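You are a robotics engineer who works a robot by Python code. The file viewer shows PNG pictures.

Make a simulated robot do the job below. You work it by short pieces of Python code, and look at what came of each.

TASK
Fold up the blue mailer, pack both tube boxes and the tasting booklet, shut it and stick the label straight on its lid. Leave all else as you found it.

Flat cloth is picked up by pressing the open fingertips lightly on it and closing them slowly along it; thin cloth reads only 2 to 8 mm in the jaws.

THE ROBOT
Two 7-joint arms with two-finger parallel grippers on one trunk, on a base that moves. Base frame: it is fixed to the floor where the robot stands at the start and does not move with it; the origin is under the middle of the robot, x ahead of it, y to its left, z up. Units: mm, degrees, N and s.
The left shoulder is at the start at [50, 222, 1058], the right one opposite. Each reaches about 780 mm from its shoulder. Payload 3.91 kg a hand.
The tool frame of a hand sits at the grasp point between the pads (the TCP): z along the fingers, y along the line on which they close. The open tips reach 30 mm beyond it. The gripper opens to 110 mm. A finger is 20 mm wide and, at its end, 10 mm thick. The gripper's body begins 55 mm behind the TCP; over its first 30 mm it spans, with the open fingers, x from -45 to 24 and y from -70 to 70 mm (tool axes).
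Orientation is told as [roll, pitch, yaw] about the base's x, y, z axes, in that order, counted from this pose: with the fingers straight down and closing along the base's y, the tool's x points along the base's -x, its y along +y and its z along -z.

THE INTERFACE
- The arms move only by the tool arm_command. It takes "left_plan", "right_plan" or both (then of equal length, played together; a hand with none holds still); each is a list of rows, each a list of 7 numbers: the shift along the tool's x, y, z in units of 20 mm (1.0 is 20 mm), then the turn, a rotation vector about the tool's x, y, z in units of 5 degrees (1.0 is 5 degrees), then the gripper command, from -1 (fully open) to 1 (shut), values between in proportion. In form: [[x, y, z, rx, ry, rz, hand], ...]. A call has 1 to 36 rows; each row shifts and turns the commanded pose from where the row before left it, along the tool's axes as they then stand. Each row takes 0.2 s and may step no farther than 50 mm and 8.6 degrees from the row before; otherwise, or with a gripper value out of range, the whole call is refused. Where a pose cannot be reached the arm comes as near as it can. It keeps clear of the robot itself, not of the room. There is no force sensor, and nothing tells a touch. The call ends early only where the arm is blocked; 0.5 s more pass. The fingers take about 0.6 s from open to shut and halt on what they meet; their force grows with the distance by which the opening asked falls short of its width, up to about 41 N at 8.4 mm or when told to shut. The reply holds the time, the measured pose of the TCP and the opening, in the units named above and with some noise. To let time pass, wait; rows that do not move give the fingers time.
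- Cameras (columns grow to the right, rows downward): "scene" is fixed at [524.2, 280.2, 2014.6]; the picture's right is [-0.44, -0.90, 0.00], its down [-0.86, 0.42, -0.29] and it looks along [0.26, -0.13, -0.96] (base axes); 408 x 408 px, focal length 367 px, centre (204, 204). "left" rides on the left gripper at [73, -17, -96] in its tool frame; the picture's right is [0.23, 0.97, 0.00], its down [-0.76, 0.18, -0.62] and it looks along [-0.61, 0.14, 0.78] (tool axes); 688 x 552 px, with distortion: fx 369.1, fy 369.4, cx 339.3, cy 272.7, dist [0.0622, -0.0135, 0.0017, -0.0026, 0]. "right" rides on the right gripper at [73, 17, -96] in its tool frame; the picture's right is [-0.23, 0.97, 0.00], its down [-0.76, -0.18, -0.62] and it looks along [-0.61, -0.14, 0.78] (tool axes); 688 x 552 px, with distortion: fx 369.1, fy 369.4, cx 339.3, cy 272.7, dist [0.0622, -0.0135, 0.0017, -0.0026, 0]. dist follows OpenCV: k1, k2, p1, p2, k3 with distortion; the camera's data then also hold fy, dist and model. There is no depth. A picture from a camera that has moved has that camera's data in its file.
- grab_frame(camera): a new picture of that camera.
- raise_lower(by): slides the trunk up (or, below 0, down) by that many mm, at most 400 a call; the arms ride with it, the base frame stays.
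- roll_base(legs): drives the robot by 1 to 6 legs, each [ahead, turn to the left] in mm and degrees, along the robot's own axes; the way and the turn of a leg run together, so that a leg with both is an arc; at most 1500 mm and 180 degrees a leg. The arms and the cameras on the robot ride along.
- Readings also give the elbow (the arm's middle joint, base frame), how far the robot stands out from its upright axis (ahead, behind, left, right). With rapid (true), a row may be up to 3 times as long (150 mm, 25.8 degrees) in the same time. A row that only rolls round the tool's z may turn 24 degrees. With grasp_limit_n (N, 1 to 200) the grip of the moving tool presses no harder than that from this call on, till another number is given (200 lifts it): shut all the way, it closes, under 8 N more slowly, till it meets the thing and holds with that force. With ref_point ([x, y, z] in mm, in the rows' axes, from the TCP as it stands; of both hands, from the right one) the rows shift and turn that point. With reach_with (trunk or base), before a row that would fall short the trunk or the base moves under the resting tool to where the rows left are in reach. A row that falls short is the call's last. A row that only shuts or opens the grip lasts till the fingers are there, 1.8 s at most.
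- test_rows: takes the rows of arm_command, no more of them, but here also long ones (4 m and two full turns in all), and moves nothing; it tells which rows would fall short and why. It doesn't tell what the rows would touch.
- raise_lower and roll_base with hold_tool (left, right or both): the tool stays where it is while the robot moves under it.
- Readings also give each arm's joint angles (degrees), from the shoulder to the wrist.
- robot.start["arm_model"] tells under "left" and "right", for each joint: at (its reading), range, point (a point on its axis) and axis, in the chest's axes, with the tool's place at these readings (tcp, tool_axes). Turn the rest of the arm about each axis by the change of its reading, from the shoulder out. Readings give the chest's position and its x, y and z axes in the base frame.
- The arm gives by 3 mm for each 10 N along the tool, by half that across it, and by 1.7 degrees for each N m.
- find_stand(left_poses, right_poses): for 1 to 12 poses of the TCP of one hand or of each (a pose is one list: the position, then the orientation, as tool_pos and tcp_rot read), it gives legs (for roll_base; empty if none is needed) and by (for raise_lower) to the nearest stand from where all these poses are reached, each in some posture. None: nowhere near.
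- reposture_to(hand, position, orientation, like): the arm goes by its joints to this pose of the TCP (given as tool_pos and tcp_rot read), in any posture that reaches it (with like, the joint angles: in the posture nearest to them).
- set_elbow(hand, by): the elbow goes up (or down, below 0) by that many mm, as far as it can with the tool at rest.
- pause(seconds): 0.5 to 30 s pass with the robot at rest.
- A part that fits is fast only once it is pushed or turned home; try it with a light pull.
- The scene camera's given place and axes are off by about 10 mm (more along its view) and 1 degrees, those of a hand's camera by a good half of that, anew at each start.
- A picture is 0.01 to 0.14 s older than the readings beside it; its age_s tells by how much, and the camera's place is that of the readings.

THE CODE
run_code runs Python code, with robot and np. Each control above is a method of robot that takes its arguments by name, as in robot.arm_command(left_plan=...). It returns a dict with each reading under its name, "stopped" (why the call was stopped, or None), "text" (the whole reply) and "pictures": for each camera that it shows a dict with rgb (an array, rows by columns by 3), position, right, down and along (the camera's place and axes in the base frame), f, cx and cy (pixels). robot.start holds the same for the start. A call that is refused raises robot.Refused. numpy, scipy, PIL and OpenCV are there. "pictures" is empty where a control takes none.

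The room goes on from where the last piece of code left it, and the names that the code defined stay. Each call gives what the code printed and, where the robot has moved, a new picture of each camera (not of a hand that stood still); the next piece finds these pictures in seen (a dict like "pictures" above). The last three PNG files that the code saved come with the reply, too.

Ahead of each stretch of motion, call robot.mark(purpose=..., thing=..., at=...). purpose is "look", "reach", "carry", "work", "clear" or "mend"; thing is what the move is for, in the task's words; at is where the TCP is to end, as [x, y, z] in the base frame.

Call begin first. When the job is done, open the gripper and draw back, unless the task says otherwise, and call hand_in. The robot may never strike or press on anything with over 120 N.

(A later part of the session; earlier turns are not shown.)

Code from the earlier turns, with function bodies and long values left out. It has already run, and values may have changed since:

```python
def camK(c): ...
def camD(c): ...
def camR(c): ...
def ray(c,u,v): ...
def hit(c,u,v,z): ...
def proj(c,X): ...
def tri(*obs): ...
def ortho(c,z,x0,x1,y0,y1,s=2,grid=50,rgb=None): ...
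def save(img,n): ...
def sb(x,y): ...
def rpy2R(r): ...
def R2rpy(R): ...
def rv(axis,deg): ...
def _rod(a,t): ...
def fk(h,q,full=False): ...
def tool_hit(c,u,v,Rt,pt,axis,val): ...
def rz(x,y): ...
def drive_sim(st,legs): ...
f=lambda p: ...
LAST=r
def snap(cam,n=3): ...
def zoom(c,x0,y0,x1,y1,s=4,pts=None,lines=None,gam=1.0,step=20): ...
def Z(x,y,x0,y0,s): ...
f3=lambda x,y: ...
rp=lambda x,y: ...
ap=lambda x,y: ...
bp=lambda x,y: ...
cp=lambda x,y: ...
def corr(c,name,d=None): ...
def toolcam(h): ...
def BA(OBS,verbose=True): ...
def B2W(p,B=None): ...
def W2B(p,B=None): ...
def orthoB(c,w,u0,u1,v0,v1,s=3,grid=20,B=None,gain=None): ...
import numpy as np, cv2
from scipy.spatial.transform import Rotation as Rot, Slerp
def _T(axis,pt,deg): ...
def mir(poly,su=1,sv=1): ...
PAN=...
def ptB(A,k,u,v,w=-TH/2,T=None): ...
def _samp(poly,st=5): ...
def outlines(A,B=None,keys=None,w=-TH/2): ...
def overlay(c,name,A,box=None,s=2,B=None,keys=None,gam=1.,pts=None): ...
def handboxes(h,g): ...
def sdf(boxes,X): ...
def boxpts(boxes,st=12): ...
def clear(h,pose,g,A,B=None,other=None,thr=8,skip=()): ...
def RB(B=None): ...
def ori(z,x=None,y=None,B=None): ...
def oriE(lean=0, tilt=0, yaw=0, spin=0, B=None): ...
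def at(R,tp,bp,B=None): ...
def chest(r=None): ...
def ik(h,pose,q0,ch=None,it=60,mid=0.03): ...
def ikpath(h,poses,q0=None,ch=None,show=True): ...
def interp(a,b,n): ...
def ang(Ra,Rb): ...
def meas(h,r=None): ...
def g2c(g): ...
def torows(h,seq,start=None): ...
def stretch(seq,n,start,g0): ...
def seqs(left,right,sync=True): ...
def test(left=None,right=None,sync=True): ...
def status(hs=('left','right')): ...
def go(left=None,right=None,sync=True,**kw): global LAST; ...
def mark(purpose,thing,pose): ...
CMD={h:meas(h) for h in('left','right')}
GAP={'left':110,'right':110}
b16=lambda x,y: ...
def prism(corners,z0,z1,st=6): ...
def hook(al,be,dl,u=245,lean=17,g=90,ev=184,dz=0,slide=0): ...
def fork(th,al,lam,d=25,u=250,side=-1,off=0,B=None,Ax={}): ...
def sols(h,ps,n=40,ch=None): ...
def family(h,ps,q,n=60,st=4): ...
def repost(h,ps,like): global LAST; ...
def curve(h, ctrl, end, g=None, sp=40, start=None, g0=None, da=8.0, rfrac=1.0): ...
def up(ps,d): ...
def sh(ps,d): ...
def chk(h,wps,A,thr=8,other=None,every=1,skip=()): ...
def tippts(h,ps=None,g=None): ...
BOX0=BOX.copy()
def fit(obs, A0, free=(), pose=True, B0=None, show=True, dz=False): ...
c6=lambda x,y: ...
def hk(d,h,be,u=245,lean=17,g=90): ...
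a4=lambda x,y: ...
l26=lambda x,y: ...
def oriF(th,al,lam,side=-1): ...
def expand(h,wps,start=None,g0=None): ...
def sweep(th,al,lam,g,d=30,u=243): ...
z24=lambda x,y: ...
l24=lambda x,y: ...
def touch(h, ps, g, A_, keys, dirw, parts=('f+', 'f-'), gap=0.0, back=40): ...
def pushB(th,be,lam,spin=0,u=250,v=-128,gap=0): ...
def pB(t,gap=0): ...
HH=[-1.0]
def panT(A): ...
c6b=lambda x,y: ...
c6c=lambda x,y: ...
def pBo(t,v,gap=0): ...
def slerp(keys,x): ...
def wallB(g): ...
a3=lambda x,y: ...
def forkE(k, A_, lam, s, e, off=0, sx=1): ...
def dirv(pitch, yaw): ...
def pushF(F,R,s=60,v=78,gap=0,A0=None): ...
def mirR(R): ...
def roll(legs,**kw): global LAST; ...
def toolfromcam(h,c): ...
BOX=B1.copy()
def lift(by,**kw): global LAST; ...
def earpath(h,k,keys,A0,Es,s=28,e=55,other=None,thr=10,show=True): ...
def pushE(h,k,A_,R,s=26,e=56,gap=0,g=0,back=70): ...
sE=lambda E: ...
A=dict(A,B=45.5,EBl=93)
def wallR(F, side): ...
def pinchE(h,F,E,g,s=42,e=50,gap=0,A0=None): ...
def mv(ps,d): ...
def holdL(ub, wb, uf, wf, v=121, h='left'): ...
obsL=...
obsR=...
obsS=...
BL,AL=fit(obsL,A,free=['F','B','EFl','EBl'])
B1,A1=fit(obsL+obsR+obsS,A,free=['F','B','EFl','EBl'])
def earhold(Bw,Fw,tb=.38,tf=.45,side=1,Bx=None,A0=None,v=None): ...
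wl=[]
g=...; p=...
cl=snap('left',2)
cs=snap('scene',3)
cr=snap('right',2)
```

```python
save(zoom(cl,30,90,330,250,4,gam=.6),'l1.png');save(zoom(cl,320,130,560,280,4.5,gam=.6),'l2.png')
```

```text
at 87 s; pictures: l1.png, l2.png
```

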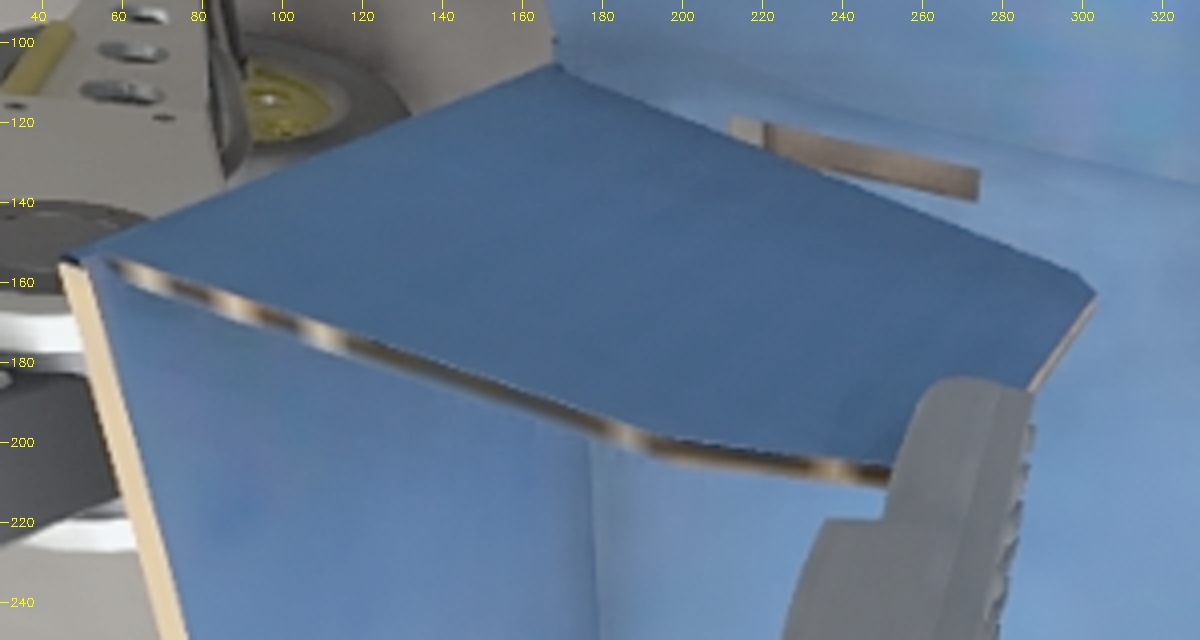

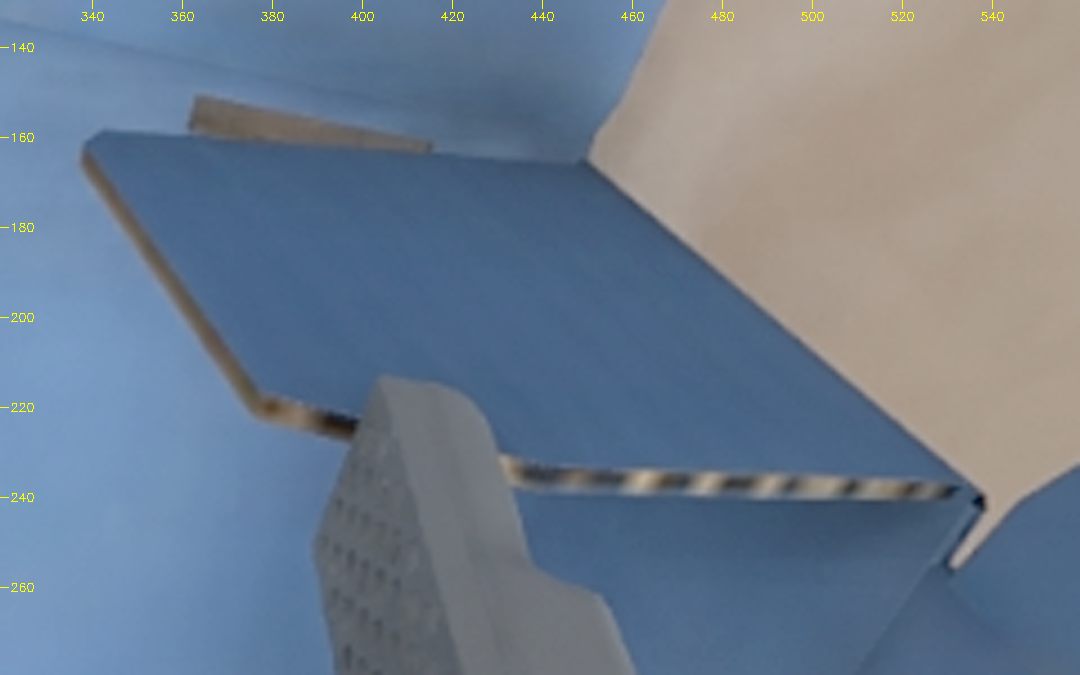

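```python
obsL=[('left',cl,'base',-58.3,121.3,(212.5,118)),('left',cl,'base',-25.4,121.3,(274.5,132)),('left',cl,'base',-25.4,116.7,(274,140)),('left',cl,'base',25.4,121.3,(363,150.5)),('left',cl,'base',25.4,116.7,(361.3,158.3)),('left',cl,'base',58.3,121.3,(416,161.5)),
('left',cl,'EFl',-152.3,171.9,(194,198),-2),('left',cl,'EFl',-152.3,171.9,(193,203.5)),('left',cl,'EFl',-86,197.3,(303.5,163),-2),('left',cl,'F',-157.7,122.6,(44,154.5),-2),('left',cl,'F',-157.7,122.6,(50,157)),
('left',cl,'EBl',139.3,197.3,(378,217),-2),('left',cl,'EBl',139.3,197.3,(376.5,223)),('left',cl,'EBl',86,197.3,(338,162),-2),('left',cl,'B',157.7,122.6,(538.5,240),-2)]
BL,AL=fit(obsL,A,free=['F','B','EFl','EBl'])
for k,s_ in(('EFl',-1),('EBl',1)):
    print(k,[W2B(B2W(ptB(AL,k,s_*u,v,-1),BL)).round(1) for u,v in((139.3,197.3),(152.3,171.9))])
print(W2B(tippts('left')).round(1))
print(handboxes('left',45.7)['f+'])
```

```text
box [ 554.95 -112.24  782.    -10.17] shift in box frame [-1.  -0.5  0. ] {'B': 75.2, 'lid': 8.0, 'Dr': 9.8, 'EBr': 88.2, 'EBl': 91.3, 'F': 76.7, 'EFl': 95.0} res [1.3 0.5 0.3 0.7 0.3 1.1 1.4 2.  1.1 3.6 3.6 1.2 0.7 0.9 4.3]
EFl [array([-21.9, 116. ,  75.4]), array([-49.5, 118.2,  82.2])]
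EBl [array([ 20.8, 120.9,  76.9]), array([ 48.6, 121.6,  83. ])]
[[ 28.4 128.   78.2]
 [-17.2 127.8  75.3]
 [ 28.4 109.2  78.2]
 [-17.2 109.   75.3]]
[((-10, 22.85, 3), (10, 31.85, 30)), ((-10, 22.85, -42), (10, 36.85, 3))]
at 87 s; pictures: none, as the robot has not moved
```

```python
A.update(B=75.2,F=76.7,lid=7)
pp=[]
for E,g,F_ in[(0,70,77),(20,70,80),(45,70,84),(72,70,86),(98,70,86),(122,58,86),(145,38,86),(162,21,86.5),(172,10,87)]:
    p,A_=pinchE('right',F_,E,g,s=44,e=50);pp.append((p,g,-1));print(E,W2B(p[0]).round(1),clear('right',p,g,A_,other=(meas('left'),46),thr=10))
pa=sh(pp[0][0],(-9,0,-1))
wr=curve('right',[B2W([-160,-200,58])],pa,70,sp=30)
chk('right',wr,A,thr=12)
wr=wr+pp[1:]+[(p,10,-1)]
test(right=wr)
print(W2B(CMD['left'][0]),GAP['left'])
```

```text
0 [-144.9 -172.6   60.2] {'f-:EFr': 0.0}
20 [-126.7 -174.3   66.2] {'f-:EFr': 0.0}
45 [-101.6 -168.8   71.5] {'f-:EFr': 0.0}
72 [ -80.2 -150.8   73.6] {'f-:EFr': 0.0}
98 [ -72.5 -127.6   74.1] {'f-:EFr': 0.0}
122 [ -68.7 -106.6   74.4] {'f-:EFr': 0.0}
145 [-70.2 -87.8  74.3] {'f+:F': 3.5, 'f-:EFr': 0.0}
162 [-74.7 -77.8  73.9] {'f+:F': 0.2, 'f-:EFr': 0.0}
172 [-78.2 -74.1  73.6] {'f+:F': -1.1, 'f+:EFr': 5.3, 'f-:F': 9.1, 'f-:EFr': 0.0}
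  right 1 {'f-:EFr': 8.6}
11 rows: every row is in reach
[  0.93164098 119.37686706 101.07077993] 47.06078528379428
at 87 s; pictures: scene
```

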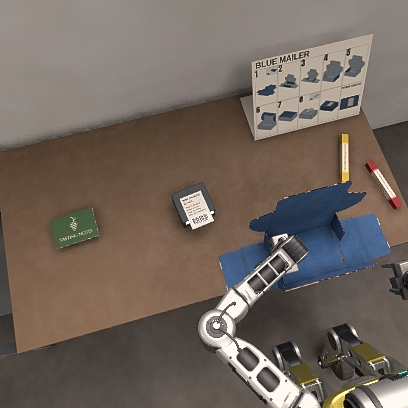

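```python
def rotabout(ps,pt,axis,deg):
    Q=Rot.from_rotvec(np.radians(deg)*np.array(axis,float)).as_matrix();return (pt+Q@(ps[0]-pt),Q@ps[1])
LH0=CMD['left'];gL=GAP['left'];tb=LH0[0]+LH0[1]@[0,gL/2+4.5,30];print(W2B(tb))
def Lfront(d,extra=0): return up(rotabout(LH0,tb,RB()[:,1],-np.degrees(d/(gL+9))),-extra)
print(W2B(tippts('left',Lfront(2.5,1),gL)).round(1))
pp=[]
for E,g,F_ in[(0,70,77),(20,70,77),(45,70,77.5),(72,70,77.5),(98,70,77.5),(122,58,77.5),(145,38,77.5),(162,21,77.5),(172,10,77.5)]:
    p,A_=pinchE('right',F_,E,g,s=44,e=50);pp.append((p,g,-1))
wr=curve('right',[B2W([-160,-200,58])],pa,70,sp=30)+pp[1:]+[(p,10,-1)]
mark('work','right front ear of the mailer',p)
go(left=[(Lfront(2.5,1),gL,-1)],right=wr,sync=False)
cl=snap('left',2);cs=snap('scene',3);cr=snap('right',2)
save(overlay(cl,'left',A_,(0,0,688,400),1.6),'l.png');save(overlay(cs,'scene',A_,(200,135,400,325),5),'s.png');save(overlay(cr,'right',A_,(0,0,688,400),1.6),'r.png')
```

```text
[ 30.41964258 119.37686706  72.502254  ]
[[ 25.9 128.8  71.3]
 [-20.9 128.8  66.8]
 [ 25.9 110.   71.3]
 [-20.9 110.   66.8]]
left joints allow a turn about the tool's z of: [150.0, -230.0]
right joints allow a turn about the tool's z of: [230.0, -210.0]
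t 89.1 rows 11
left tcpB [ -0.7 116.7 105.3] meas-cmd [-0.4 -2.7  6.6] rot [-0.4 -0.5 -0. ] g 46.4 q [74.8, 35.2, -92.6, 101.5, 70.1, -78.9, -23.0]
right tcpB [-90.3 -76.5  74. ] meas-cmd [ 0.2 -2.4  1.2] rot [-0.1  0.  -0.1] g 9.9 q [67.3, 29.9, -98.0, 118.7, 50.8, -84.2, 4.8]
at 89 s; pictures: scene, right, left, l.png, s.png, r.png
```

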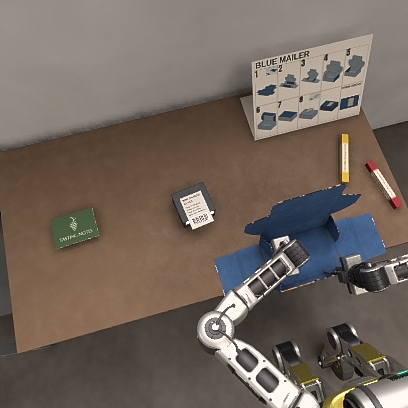

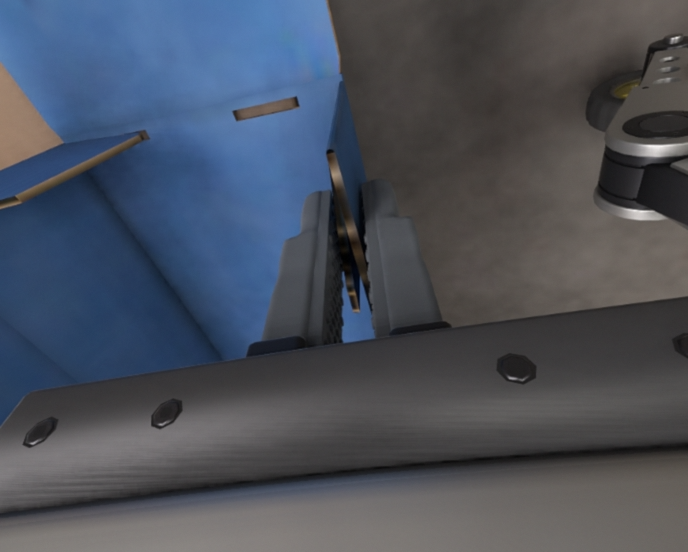

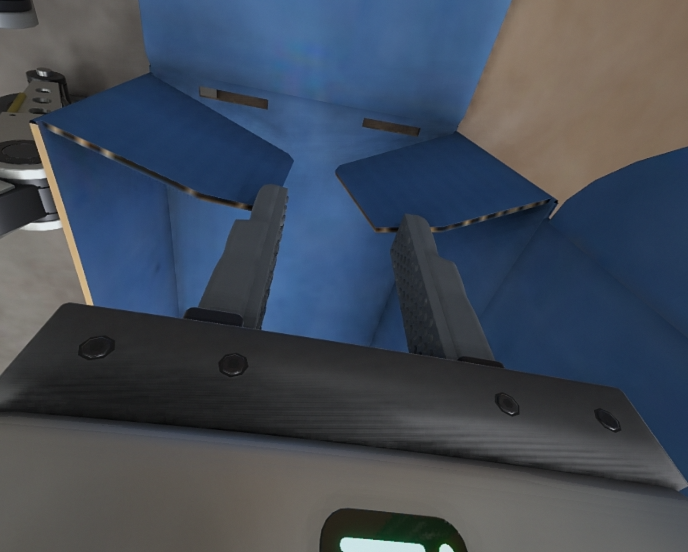

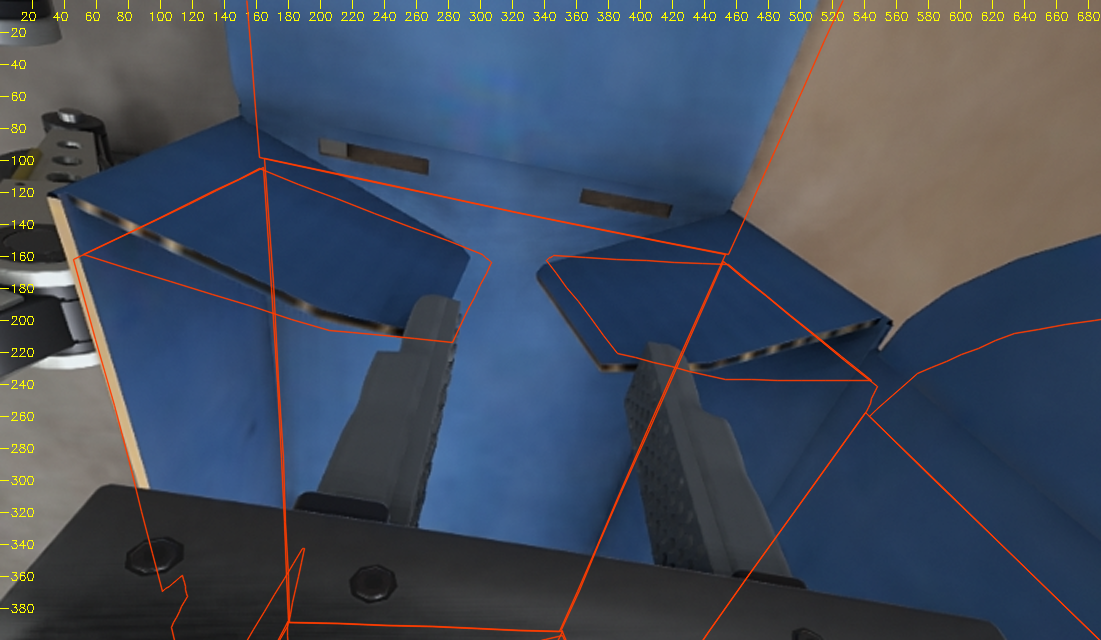

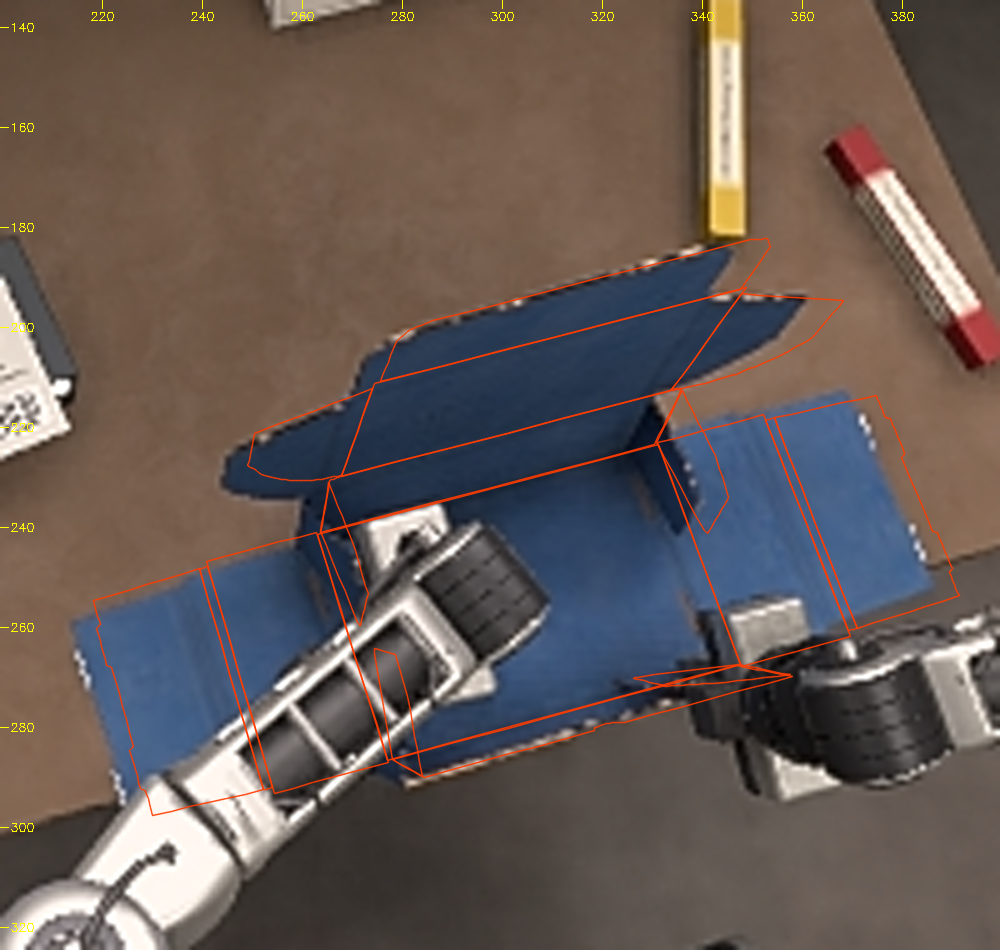

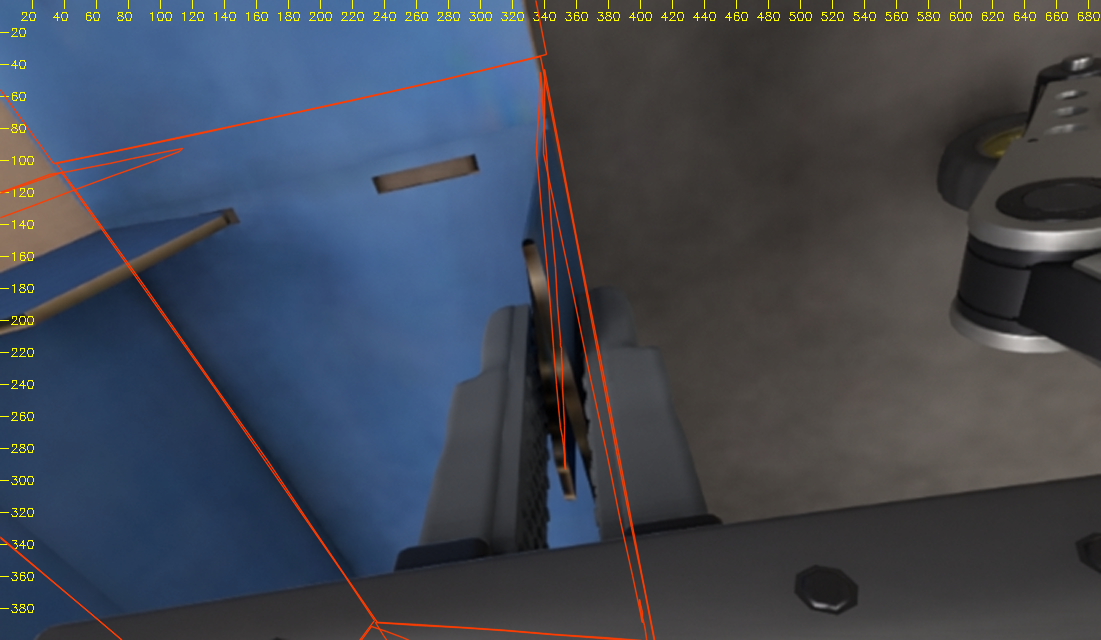

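```python
save(zoom(cl,20,60,320,230,4,gam=.6),'l1.png');save(zoom(cl,320,100,580,260,4.5,gam=.6),'l2.png');save(zoom(cr,0,50,400,330,3,gam=.6),'r.png')
```

```text
at 89 s; pictures: l1.png, l2.png, r.png
```

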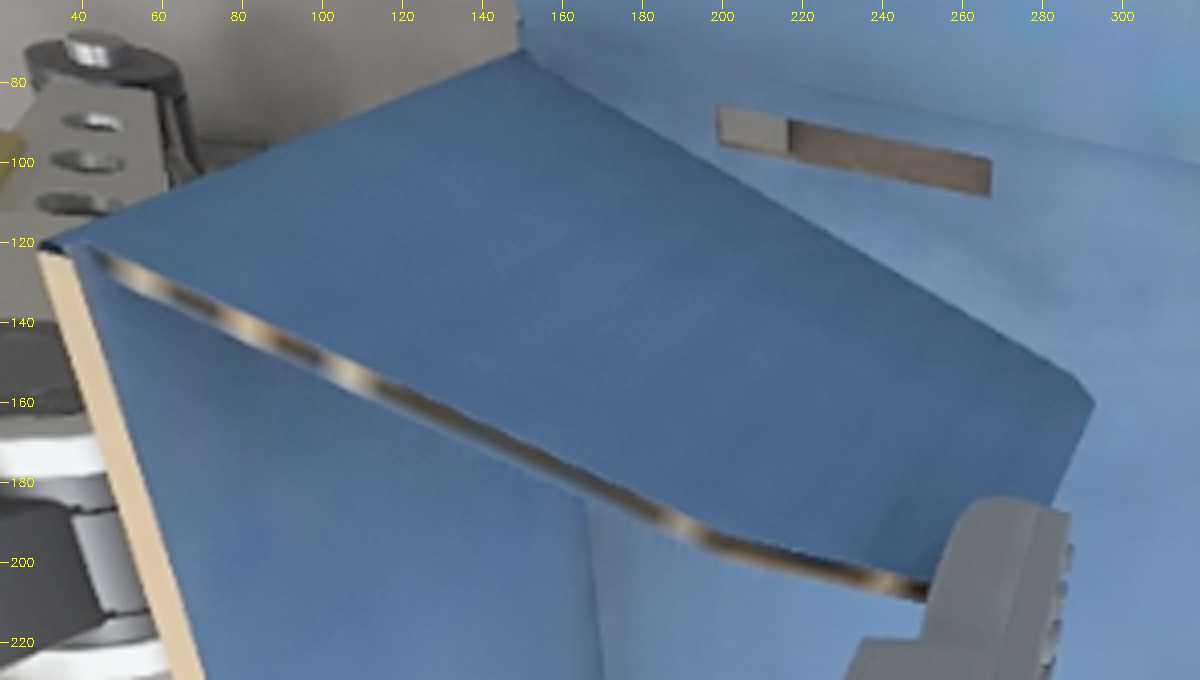

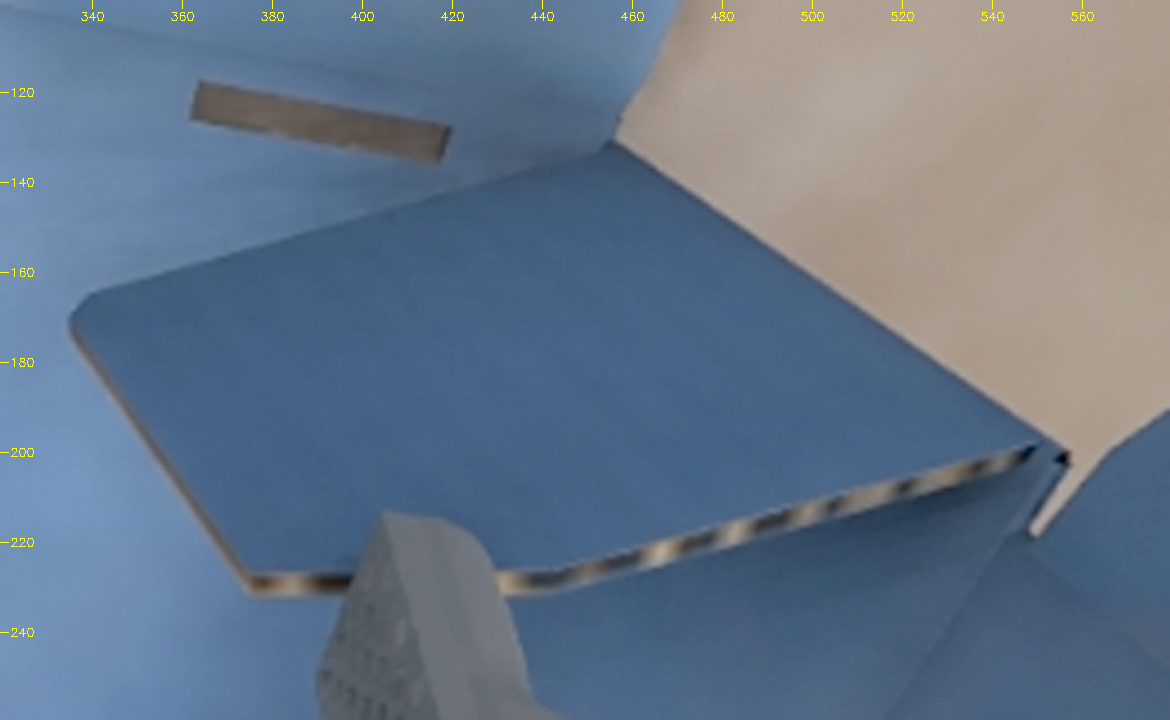

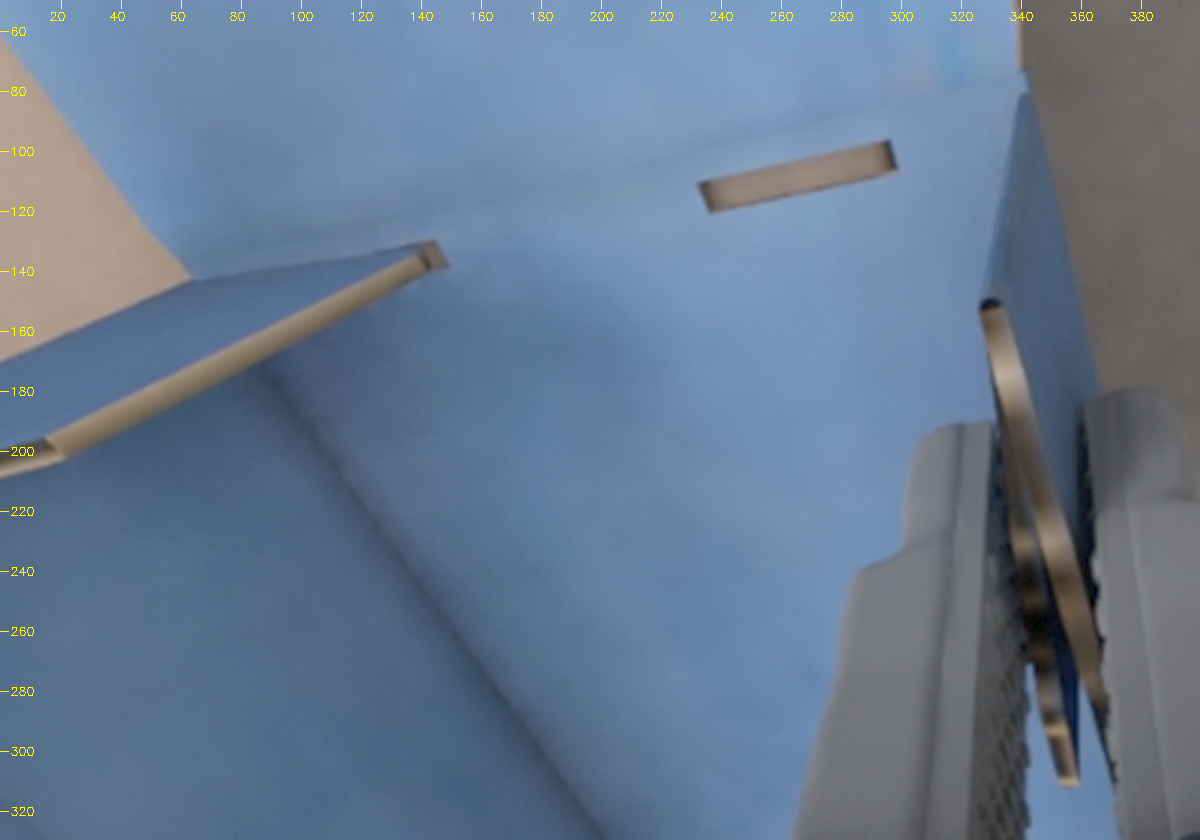

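```python
obsL=[('left',cl,'base',-58.3,121.3,(198.5,85.5)),('left',cl,'base',-58.3,116.7,(199,96)),('left',cl,'base',-25.4,121.3,(267.5,99)),('left',cl,'base',-25.4,116.7,(267.3,109)),('left',cl,'base',25.4,121.3,(364,117)),('left',cl,'base',25.4,116.7,(361.5,126)),('left',cl,'base',58.3,121.3,(420,127.3)),('left',cl,'base',58.3,116.7,(417.5,136)),
('left',cl,'EFl',-152.3,171.9,(198,192),-2),('left',cl,'EFl',-152.3,171.9,(197,197.5)),('left',cl,'EFl',-86,197.3,(293.5,160.5),-2),('left',cl,'F',-157.7,122.6,(29,121.5),-2),('left',cl,'F',-157.7,122.6,(37,124)),
('left',cl,'EBl',139.3,197.3,(375,226.5),-2),('left',cl,'EBl',139.3,197.3,(375,232.5)),('left',cl,'EBl',86,197.3,(334.5,171),-2),('left',cl,'B',157.7,122.6,(557.5,200),-2)]
obsR=[('right',cr,'base',-58.3,-121.3,(296,96)),('right',cr,'base',-58.3,-116.7,(299.3,106.3)),('right',cr,'base',-25.4,-121.3,(232,110.5)),('right',cr,'base',-25.4,-116.7,(236.3,120.7)),('right',cr,'base',25.4,-121.3,(145,129.5)),('right',cr,'base',25.4,-116.7,(149.5,138.7)),('right',cr,'EBr',139.3,-197.3,(15,195),-2),('right',cr,'EBr',139.3,-197.3,(22,202)),('right',cr,'F',-157.7,-122.6,(333,151),-2)]
BL,AL=fit(obsL,A,free=['F','B','EFl','EBl'])
BR,AR=fit(obsR,A,free=['F','EBr'])
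B1,A1=fit(obsL+obsR,A,free=['F','B','EFl','EBl','EBr'])
for k,s_ in(('EFl',-1),('EBl',1)):
    print(k,[W2B(B2W(ptB(AL,k,s_*u,v,-1),BL)).round(1) for u,v in((139.3,197.3),(152.3,171.9))])
print(W2B(tippts('left')).round(1))
save(overlay(cs,'scene',A1,(200,165,400,325),5,B=B1),'s.png')
```

```text
box [557.51 -96.22 782.    -8.55] shift in box frame [-1.4 15.7  0. ] {'B': 76.7, 'lid': 7.0, 'Dr': 9.8, 'EBr': 88.2, 'EBl': 109.3, 'F': 81.0, 'EFl': 109.4} res [0.6 0.6 0.1 0.5 0.2 0.5 1.2 0.9 3.3 2.6 0.5 2.1 2.8 1.5 0.8 0.5 4.2]
box [554.79 -96.07 782.    -8.12] shift in box frame [-4.1 15.4  0. ] {'B': 75.2, 'lid': 7.0, 'Dr': 9.8, 'EBr': 89.8, 'EBl': 91.3, 'F': 80.8, 'EFl': 95.4} res [ 2.3  2.6  0.6  0.7  0.6  0.4 10.2 12.2  0.5]
box [556.97 -96.49 782.    -8.84] shift in box frame [-1.9 15.3  0. ] {'B': 77.4, 'lid': 7.0, 'Dr': 9.8, 'EBr': 89.9, 'EBl': 109.5, 'F': 80.7, 'EFl': 109.0} res [0.3 0.4 0.5 0.3 1.1 0.9 1.4 1.  2.2 1.6 0.3 3.3 4.  3.7 3.4 0.5 4.5 1.4
 1.5 0.5 0.5 2.2 1.3 1.5 2.  5.1]
EFl [array([-23.1, 113.3,  70.1]), array([-49.1, 121. ,  79.2])]
EBl [array([ 19.7, 114.7,  74.5]), array([ 45.7, 124. ,  81.6])]
[[ 25.4 125.9  78. ]
 [-20.7 125.9  73.2]
 [ 25.4 107.1  78.1]
 [-20.7 107.1  73.3]]
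at 89 s; pictures: s.png
```

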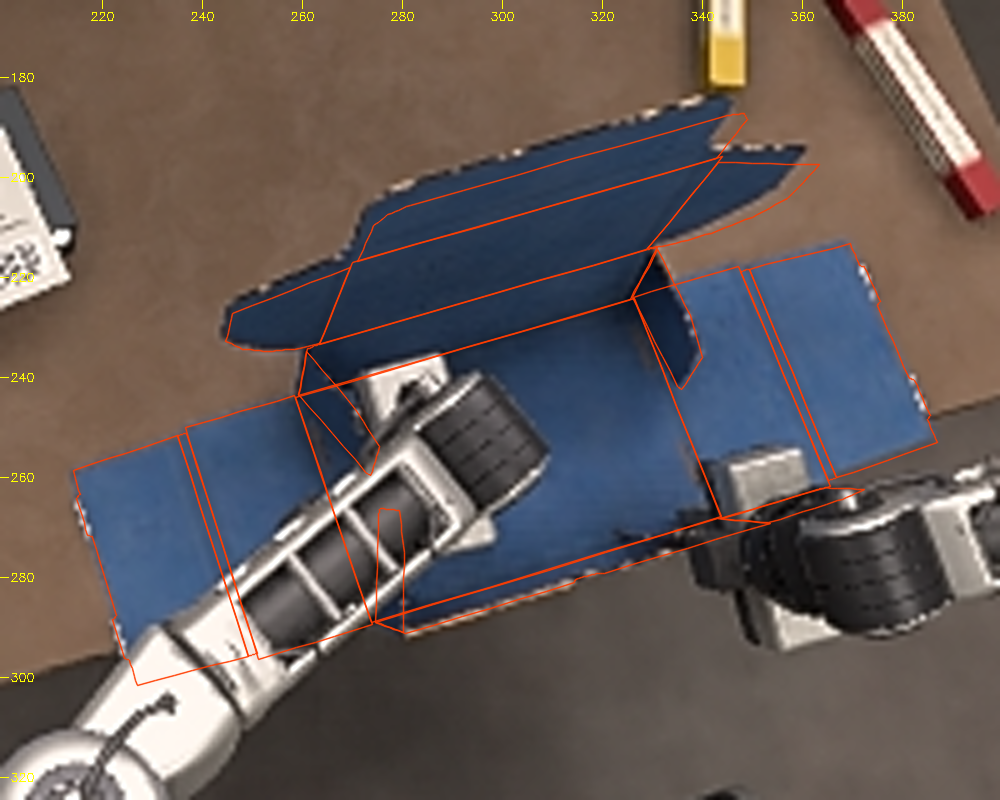

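```python
BOX[:]=[556.2,-96.2,782,-8.45];A.update(B=76.7,F=81,EBl=109.3,EFl=109.4,EBr=90,EFr=172,lid=6)
def earhold2(Bw,Fw,EB=90,EF=90,pb=(66.9,61.8),pf=(73.6,45),df=0,dv=0,Bx=None):
    A_=dict(A,B=Bw,F=Fw,EBl=EB,EFl=EF);Bx=BOX if Bx is None else Bx
    b=W2B(B2W(ptB(A_,'EBl',79+pb[0],122.6+pb[1],-1),Bx))+[0,0,.6];f_=W2B(B2W(ptB(A_,'EFl',-79-pf[0],122.6+pf[1],-1),Bx))+[0,0,.6+df]
    d=b-f_;d[1]=0;L=np.linalg.norm(d);d/=L;c=(b+f_)/2;c[1]+=dv
    return at(ori([d[2],0,-d[0]],x=[0,1,0]),(0,0,30),c),L-15,A_
pf0=(62.9,69.6)
p,g,_=earhold2(76.7,81,109.3,109.4,pf=pf0,Bx=BL);print('model now',W2B(p[0]).round(1),round(g,1),'meas',W2B(meas('left')[0]).round(1),'cmd',W2B(CMD['left'][0]).round(1),ang(p[1],CMD['left'][1]))
wl=[]
for E in(102,95,89):
    p,g,_=earhold2(76.7,81,E,E,pf=pf0,Bx=BL);wl.append((up(p,-6),g,-1));print(W2B(p[0]).round(1),round(g,1))
p,g,_=earhold2(77,81,89,89,pf=pf0,df=6.5,Bx=BL);wl.append((up(p,-4.5),g,-1));print(W2B(p[0]).round(1),round(g,1))
p,g,_=earhold2(77,87,89,90,df=4.5,Bx=BL);wl.append((up(p,-4.5),g,-2));wl.append((up(p,-4.5),g,-1));print(W2B(p[0]).round(1),round(g,1))
p,g,A_=earhold2(77,87,89,90,df=-.5,Bx=BL);wl.append((up(p,-6.5),g,-2));print(W2B(p[0]).round(1),round(g,1))
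RP=rotabout(CMD['right'],B2W([-79,0,0]),RB()[:,1],6)
print(W2B(CMD['right'][0]),W2B(RP[0]))
wr=[(CMD['right'],10,-4),(RP,10,-2)]
test(left=wl,right=wr,sync=False)
```

```text
model now [  5.3 101.5 105.4] 46.6 meas [  5.3 101.1 105.3] cmd [  5.8 103.8  98.7] 1.9247557040540635
[  5.2 109.6 105.8] 42.3
[  5.1 117.5 106. ] 40.1
[  5.1 124.4 106.1] 39.7
[  8.6 124.4 109.4] 39.0
[  0.  123.8 109.8] 56.8
[ -2.1 123.8 107.3] 56.9
[-90.71846091 -86.61149779  72.75224319] [-83.04958578 -86.61149779  73.5786115 ]
9 rows: every row is in reach
at 89 s; pictures: scene
```

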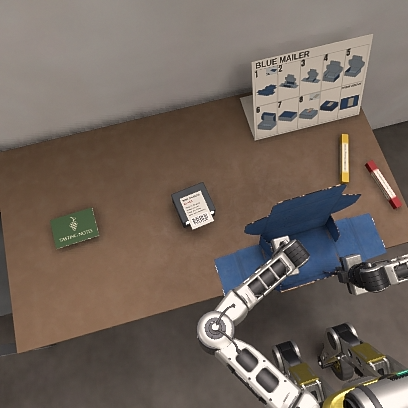

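```python
gs=[43.5,40,40,40,57,57,57]
wl=[(w[0],g,w[2]) for w,g in zip(wl,gs)]
mark('mend','left ears and front wall of the mailer, after the blank slid',wl[-1][0])
go(left=wl,right=wr,sync=False)
A.update(A_)
cl=snap('left',2);cs=snap('scene',3);cr=snap('right',2)
save(overlay(cl,'left',A,(0,0,688,400),1.6,gam=.7),'l.png');save(overlay(cr,'right',A,(0,0,688,400),1.6,gam=.7),'r.png')
```

```text
left joints allow a turn about the tool's z of: [150.0, -200.0]
right joints allow a turn about the tool's z of: [210.0, -180.0]
t 91.2 rows 9
left tcpB [-1.000e-01  1.234e+02  1.084e+02] meas-cmd [ 1.9 -0.4  7.6] rot [-0.2 -0.2  0.2] g 55.9 q [74.6, 38.4, -91.5, 102.1, 73.1, -80.3, -24.2]
right tcpB [-84.6 -87.5  76.1] meas-cmd [-1.5 -0.9  2.5] rot [-0.  0.  0.] g 9.8 q [67.9, 29.7, -95.7, 114.1, 58.9, -83.1, -0.8]
at 91 s; pictures: scene, right, left, l.png, r.png
```

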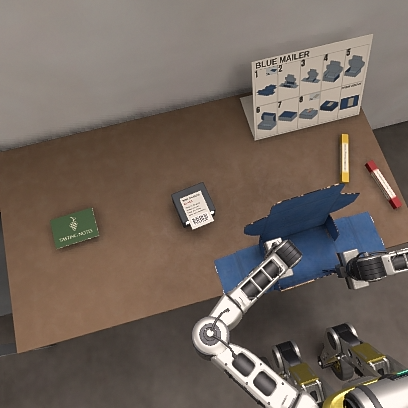

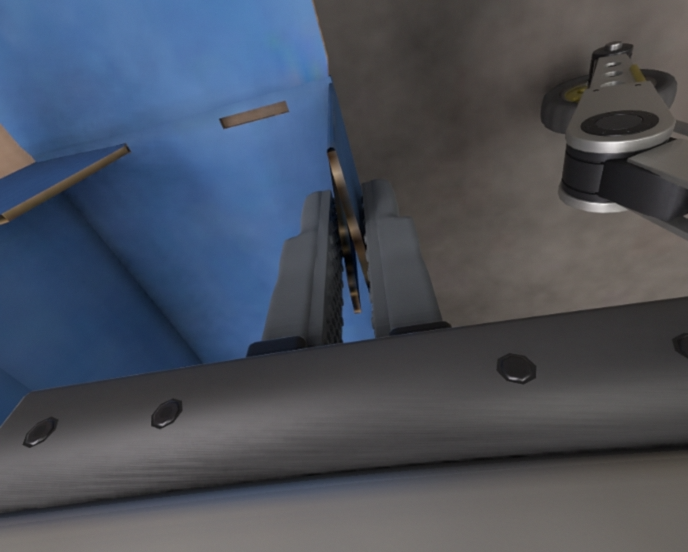

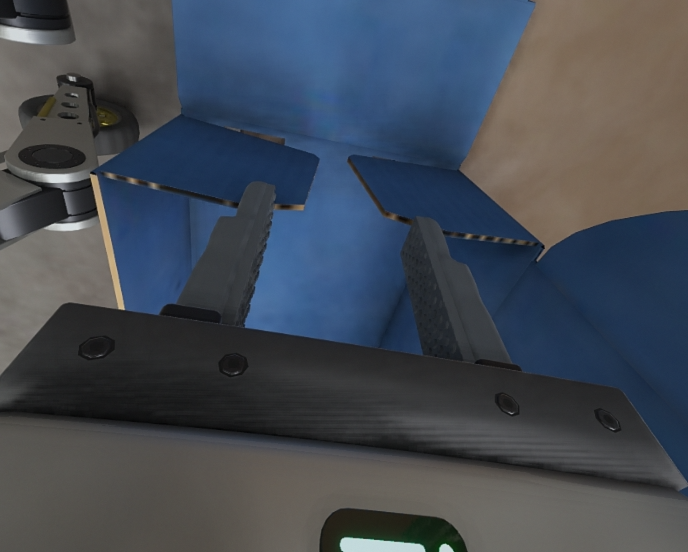

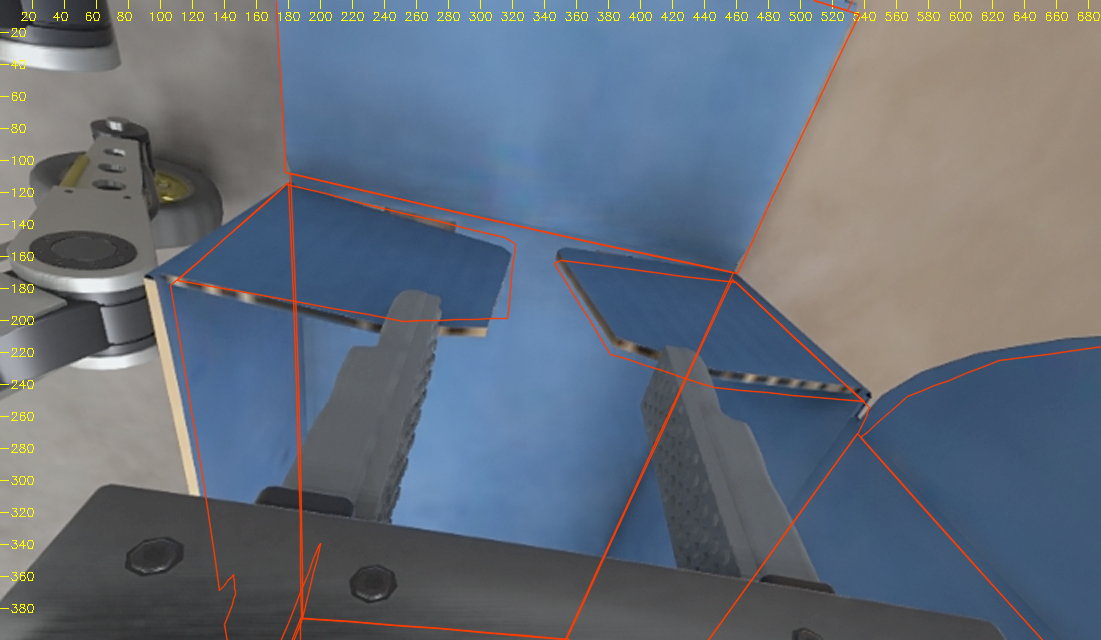

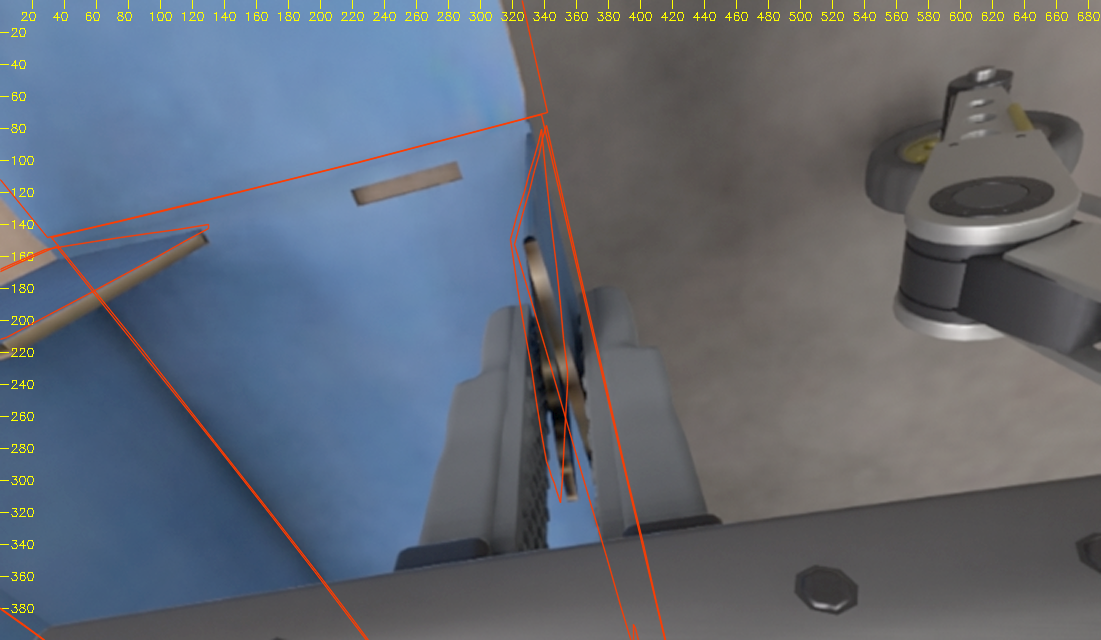

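```python
obsL=[('left',cl,'base',-25.4,121.3,(285.5,138.5)),('left',cl,'base',-79,122.6,(180.5,114)),('left',cl,'base',79,122.6,(459,170)),('left',cl,'Ol',80.4,204.7,(535.5,2)),
('left',cl,'EFl',-139.3,197.3,(304.5,204.5),-2),('left',cl,'EFl',-139.3,197.3,(304,210)),('left',cl,'EFl',-86,197.3,(319.5,157),-2),('left',cl,'F',-157.7,122.6,(90,173),-2),
('left',cl,'EBl',139.3,197.3,(386,211),-2),('left',cl,'EBl',86,197.3,(347,159),-2)]
obsR=[('right',cr,'base',-58.3,-121.3,(286,100.5)),('right',cr,'base',-58.3,-116.7,(289,111.5)),('right',cr,'base',-25.4,-121.3,(219,118.5)),('right',cr,'base',-25.4,-116.7,(223.5,128.7)),('right',cr,'base',79,-122.6,(35,161)),('right',cr,'F',-157.7,-122.6,(334,149),-2)]
BL,AL=fit(obsL,A,free=['F','B','EFl','EBl'])
BR,AR=fit(obsR,A,free=['F'])
B1,A1=fit(obsL+obsR,A,free=['F','B','EFl','EBl'])
save(overlay(cs,'scene',A1,(200,165,400,325),5,B=B1),'s.png')
for k,u,v in[('Ir',-73.6,-287),('Ir',-76.5,-211),('Il',-73.6,287),('base',-79,-125),('base',-79,125)]: print(k,W2B(B2W([u,v,0],B1),BOX0).round(1))
print({k:PAN[k][:3] for k in('Or','Sr','Ir')},HH)
```

```text
box [557.98 -95.22 782.    -7.61] shift in box frame [1.6 1.2 0. ] {'B': 76.6, 'lid': 6.0, 'Dr': 9.8, 'EBr': 90.0, 'EBl': 87.6, 'F': 83.5, 'EFl': 92.9, 'EFr': 172.0} res [1.5 0.1 1.  2.5 1.5 1.1 0.9 2.6 1.7 2. ]
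box [557.86 -94.12 782.    -7.28] shift in box frame [1.3 2.3 0. ] {'B': 77.0, 'lid': 6.0, 'Dr': 9.8, 'EBr': 90.0, 'EBl': 89.0, 'F': 82.6, 'EFl': 90.0, 'EFr': 172.0} res [1.  0.8 0.6 0.3 1.7 1.2]
box [558.25 -94.77 782.    -7.63] shift in box frame [1.8 1.7 0. ] {'B': 76.7, 'lid': 6.0, 'Dr': 9.8, 'EBr': 90.0, 'EBl': 88.1, 'F': 83.0, 'EFl': 93.0, 'EFr': 172.0} res [0.9 1.  0.4 3.6 0.8 1.  0.9 4.1 1.7 1.9 1.7 1.5 1.6 1.4 1.7 1.4]
Ir [-106.7 -264.5    0. ]
Ir [-112.  -188.6    0. ]
Il [-124.8  309.2    0. ]
base [-117.2 -102.7    0. ]
base [-125.   147.1    0. ]
{'Or': ('base', (-1, 0, 0), (0, -125.3)), 'Sr': ('Or', (-1, 0, 0), (0, -204.7)), 'Ir': ('Sr', (-1, 0, 0), (0, -211))} [-0.5]
at 91 s; pictures: s.png
```

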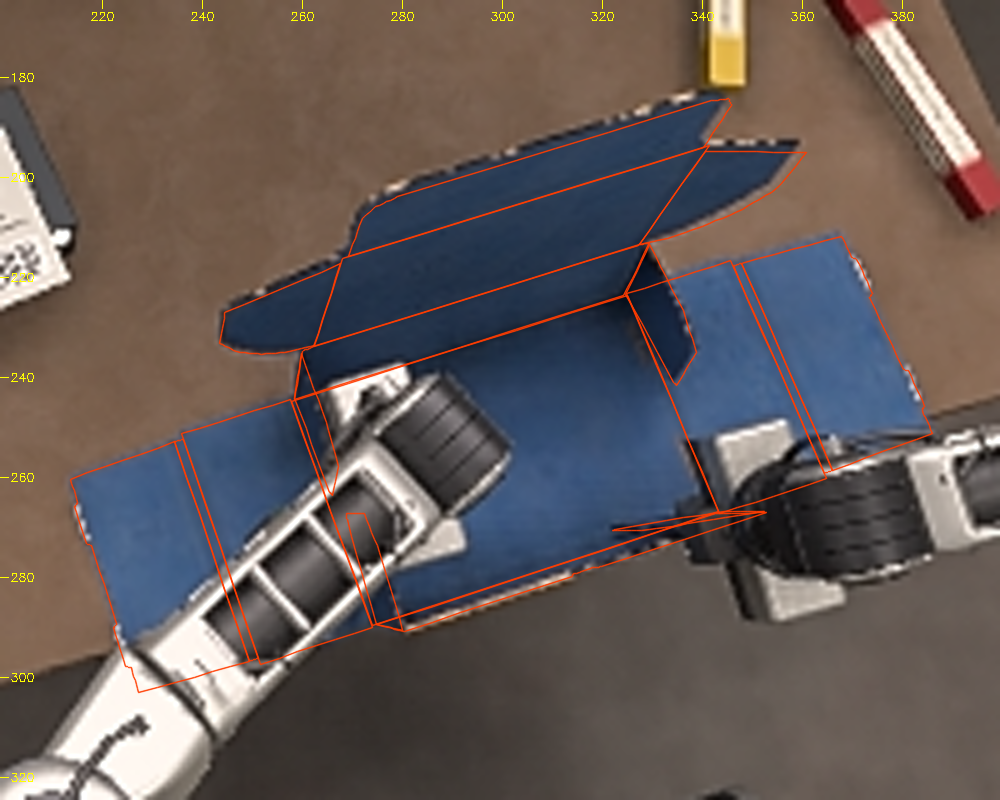

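```python
BOX[:]=B1;A.update({k:float(v) for k,v in A1.items()});A['EFr']=93
piv=B2W([0,122,0]);TURN=-3
BOXa=BOX.copy();BOXb=BOX.copy();BOXb[:3]=piv+Rot.from_euler('z',TURN,degrees=True).apply(BOX[:3]-piv);BOXb[3]+=TURN
BOX[:]=BOXb
def wingA(side,ph,ps_,A0=None):
    sd='l' if side>0 else 'r';A_=dict(A0 or A);A_['O'+sd]=ph;A_['S'+sd]=ps_/2;A_['I'+sd]=ps_/2;return A_
def gripW(side,ph,ps_,yaw,u=-55,v=250,cam=1,dn=0):
    A_=wingA(side,ph,ps_);T=panT(A_)['Il' if side>0 else 'Ir'];y=np.radians(yaw)
    z=T[:3,:3]@[np.cos(y),-side*np.sin(y),0];x=T[:3,:3]@[-np.sin(y),-side*np.cos(y),0]*cam
    return at(ori(z,x=x),(0,0,30),(T@[u,side*v,-1+dn,1])[:3]),A_
qR=np.array(LAST['right_joint angles'])
for yaw in(25,45):
  for cam in(1,-1):
    print('yaw',yaw,'cam',cam)
    ps=[gripW(-1,ph,ph*.25,yaw,cam=cam) for ph in(0,20,45,70,88)]
    for p,A_ in ps: 
        c=clear('right',p,4,A_,thr=10,skip=('Ir',))
        if c:print(c)
    S=sols('right',ps[0][0],20);print([q.round() for q in S][:6])
    q,e=ik('right',ps[0][0],[20,45,-80,100,-10,-70,130 if cam>0 else -50])
    ikpath('right',[p for p,_ in ps],q)
BOX[:]=BOXa
```

```text
yaw 25 cam 1
[array([  29.,   56., -109.,   92.,   86.,   72.,   60.]), array([  -9.,   53.,  -54.,   92., -120.,  -50., -113.]), array([-19.,  46., -37.,  92.,  46.,  42.,  75.]), array([ 168.,  129.,  130.,   92., -122.,  -48., -111.]), array([  33.,   55., -113.,   92.,  -92.,  -74., -120.]), array([-21., -14.,  34.,  92., 103., -63., -26.])]
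0 [  31.   56. -112.   92.  -93.  -73.  171.] 239.6 elbow [-277. -488.  247.]
1 [ 17.  68. -87. 114. -83. -53. 171.] 101.2 elbow [-325. -522.  283.]
2 [ -1.  63. -59. 134. -48. -53. 129.] 0.0 elbow [-357. -514.  259.]
3 [  8.  41. -66. 138. -39. -82.  77.] 0.0 elbow [-326. -437.  176.]
4 [  7.  22. -67. 129. -50. -93.  47.] 0.0 elbow [-329. -349.  128.]
yaw 25 cam -1
[array([ -16.,   49.,  -43.,   92.,   52.,   45., -108.]), array([ -12.,   51.,  -50.,   92., -122.,  -48.,   69.]), array([-31.,  14.,   4.,  92., -32.,  37., -49.]), array([ 168.,  128.,  130.,   92., -122.,  -48.,   69.]), array([  27.,   57., -106.,   92.,  -95.,  -71.,   60.]), array([-29.,  30., -13.,  92.,   7.,  34., -77.])]
0 [   2.   56.  -71.   92. -110.  -57.   63.] 0.0 elbow [-353. -491.  226.]
1 [ -2.  66. -64. 114. -87. -45.  19.] 0.0 elbow [-360. -520.  270.]
2 [  4.  65. -65. 134. -48. -55. -49.] 0.0 elbow [-347. -516.  264.]
3 [  12.   43.  -70.  138.  -38.  -84. -100.] 0.0 elbow [-311. -441.  183.]
4 [  12.   24.  -72.  129.  -48.  -97. -129.] 0.0 elbow [-306. -357.  135.]
yaw 45 cam 1
[array([  33.,   59., -108.,   83.,   61.,   65.,   82.]), array([ -6., -11.,  49.,  83.,  86., -92., -19.]), array([  10.,   60.,  -74.,   83., -136.,  -55.,  -89.]), array([  38.,   58., -115.,   83., -115.,  -67.,  -99.]), array([ -5.,  55., -51.,  83.,  27.,  50., 100.])]
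0 [  58.   48. -146.   85.  -94.  -81.  171.] 294.2 elbow [-200. -465.  285.]
1 [  75.   68. -146.  112.  -92.  -48.  171.] 189.0 elbow [-250. -523.  360.]
2 [ 49.  77. -98. 138. -16. -40. 127.] 0.0 elbow [-300. -538.  347.]
3 [ 55.  46. -94. 142.   7. -95.  96.] 0.0 elbow [-186. -450.  280.]
4 [  74.   18. -110.  129.   28. -114.  104.] 7.9 elbow [ -94. -319.  323.]
yaw 45 cam -1
[array([ -6., -11.,  49.,  83., -94.,  92., -19.]), array([   2.,  -17.,   62.,   83.,   75., -102.,  159.]), array([  4.,  58., -64.,  83.,  37.,  53., -86.]), array([   9.,   59.,  -72.,   83., -138.,  -55.,   91.]), array([-23.,  21.,   6.,  83., -46.,  56., -32.]), array([  36.,   59., -111.,   83., -117.,  -66.,   82.])]
0 [  17.   60.  -83.   83. -131.  -58.   88.] 0.0 elbow [-316. -502.  250.]
1 [  18.   76.  -78.  112. -109.  -29.   51.] 0.0 elbow [-332. -538.  321.]
2 [ 34.  77. -82. 138. -13. -39. -59.] 0.0 elbow [-313. -539.  336.]
3 [ 46.  46. -85. 142.   5. -95. -90.] 0.0 elbow [-206. -451.  256.]
4 [  68.   19. -105.  129.   22. -114.  -82.] 21.1 elbow [-106. -328.  298.]
at 91 s; pictures: none, as the robot has not moved
```

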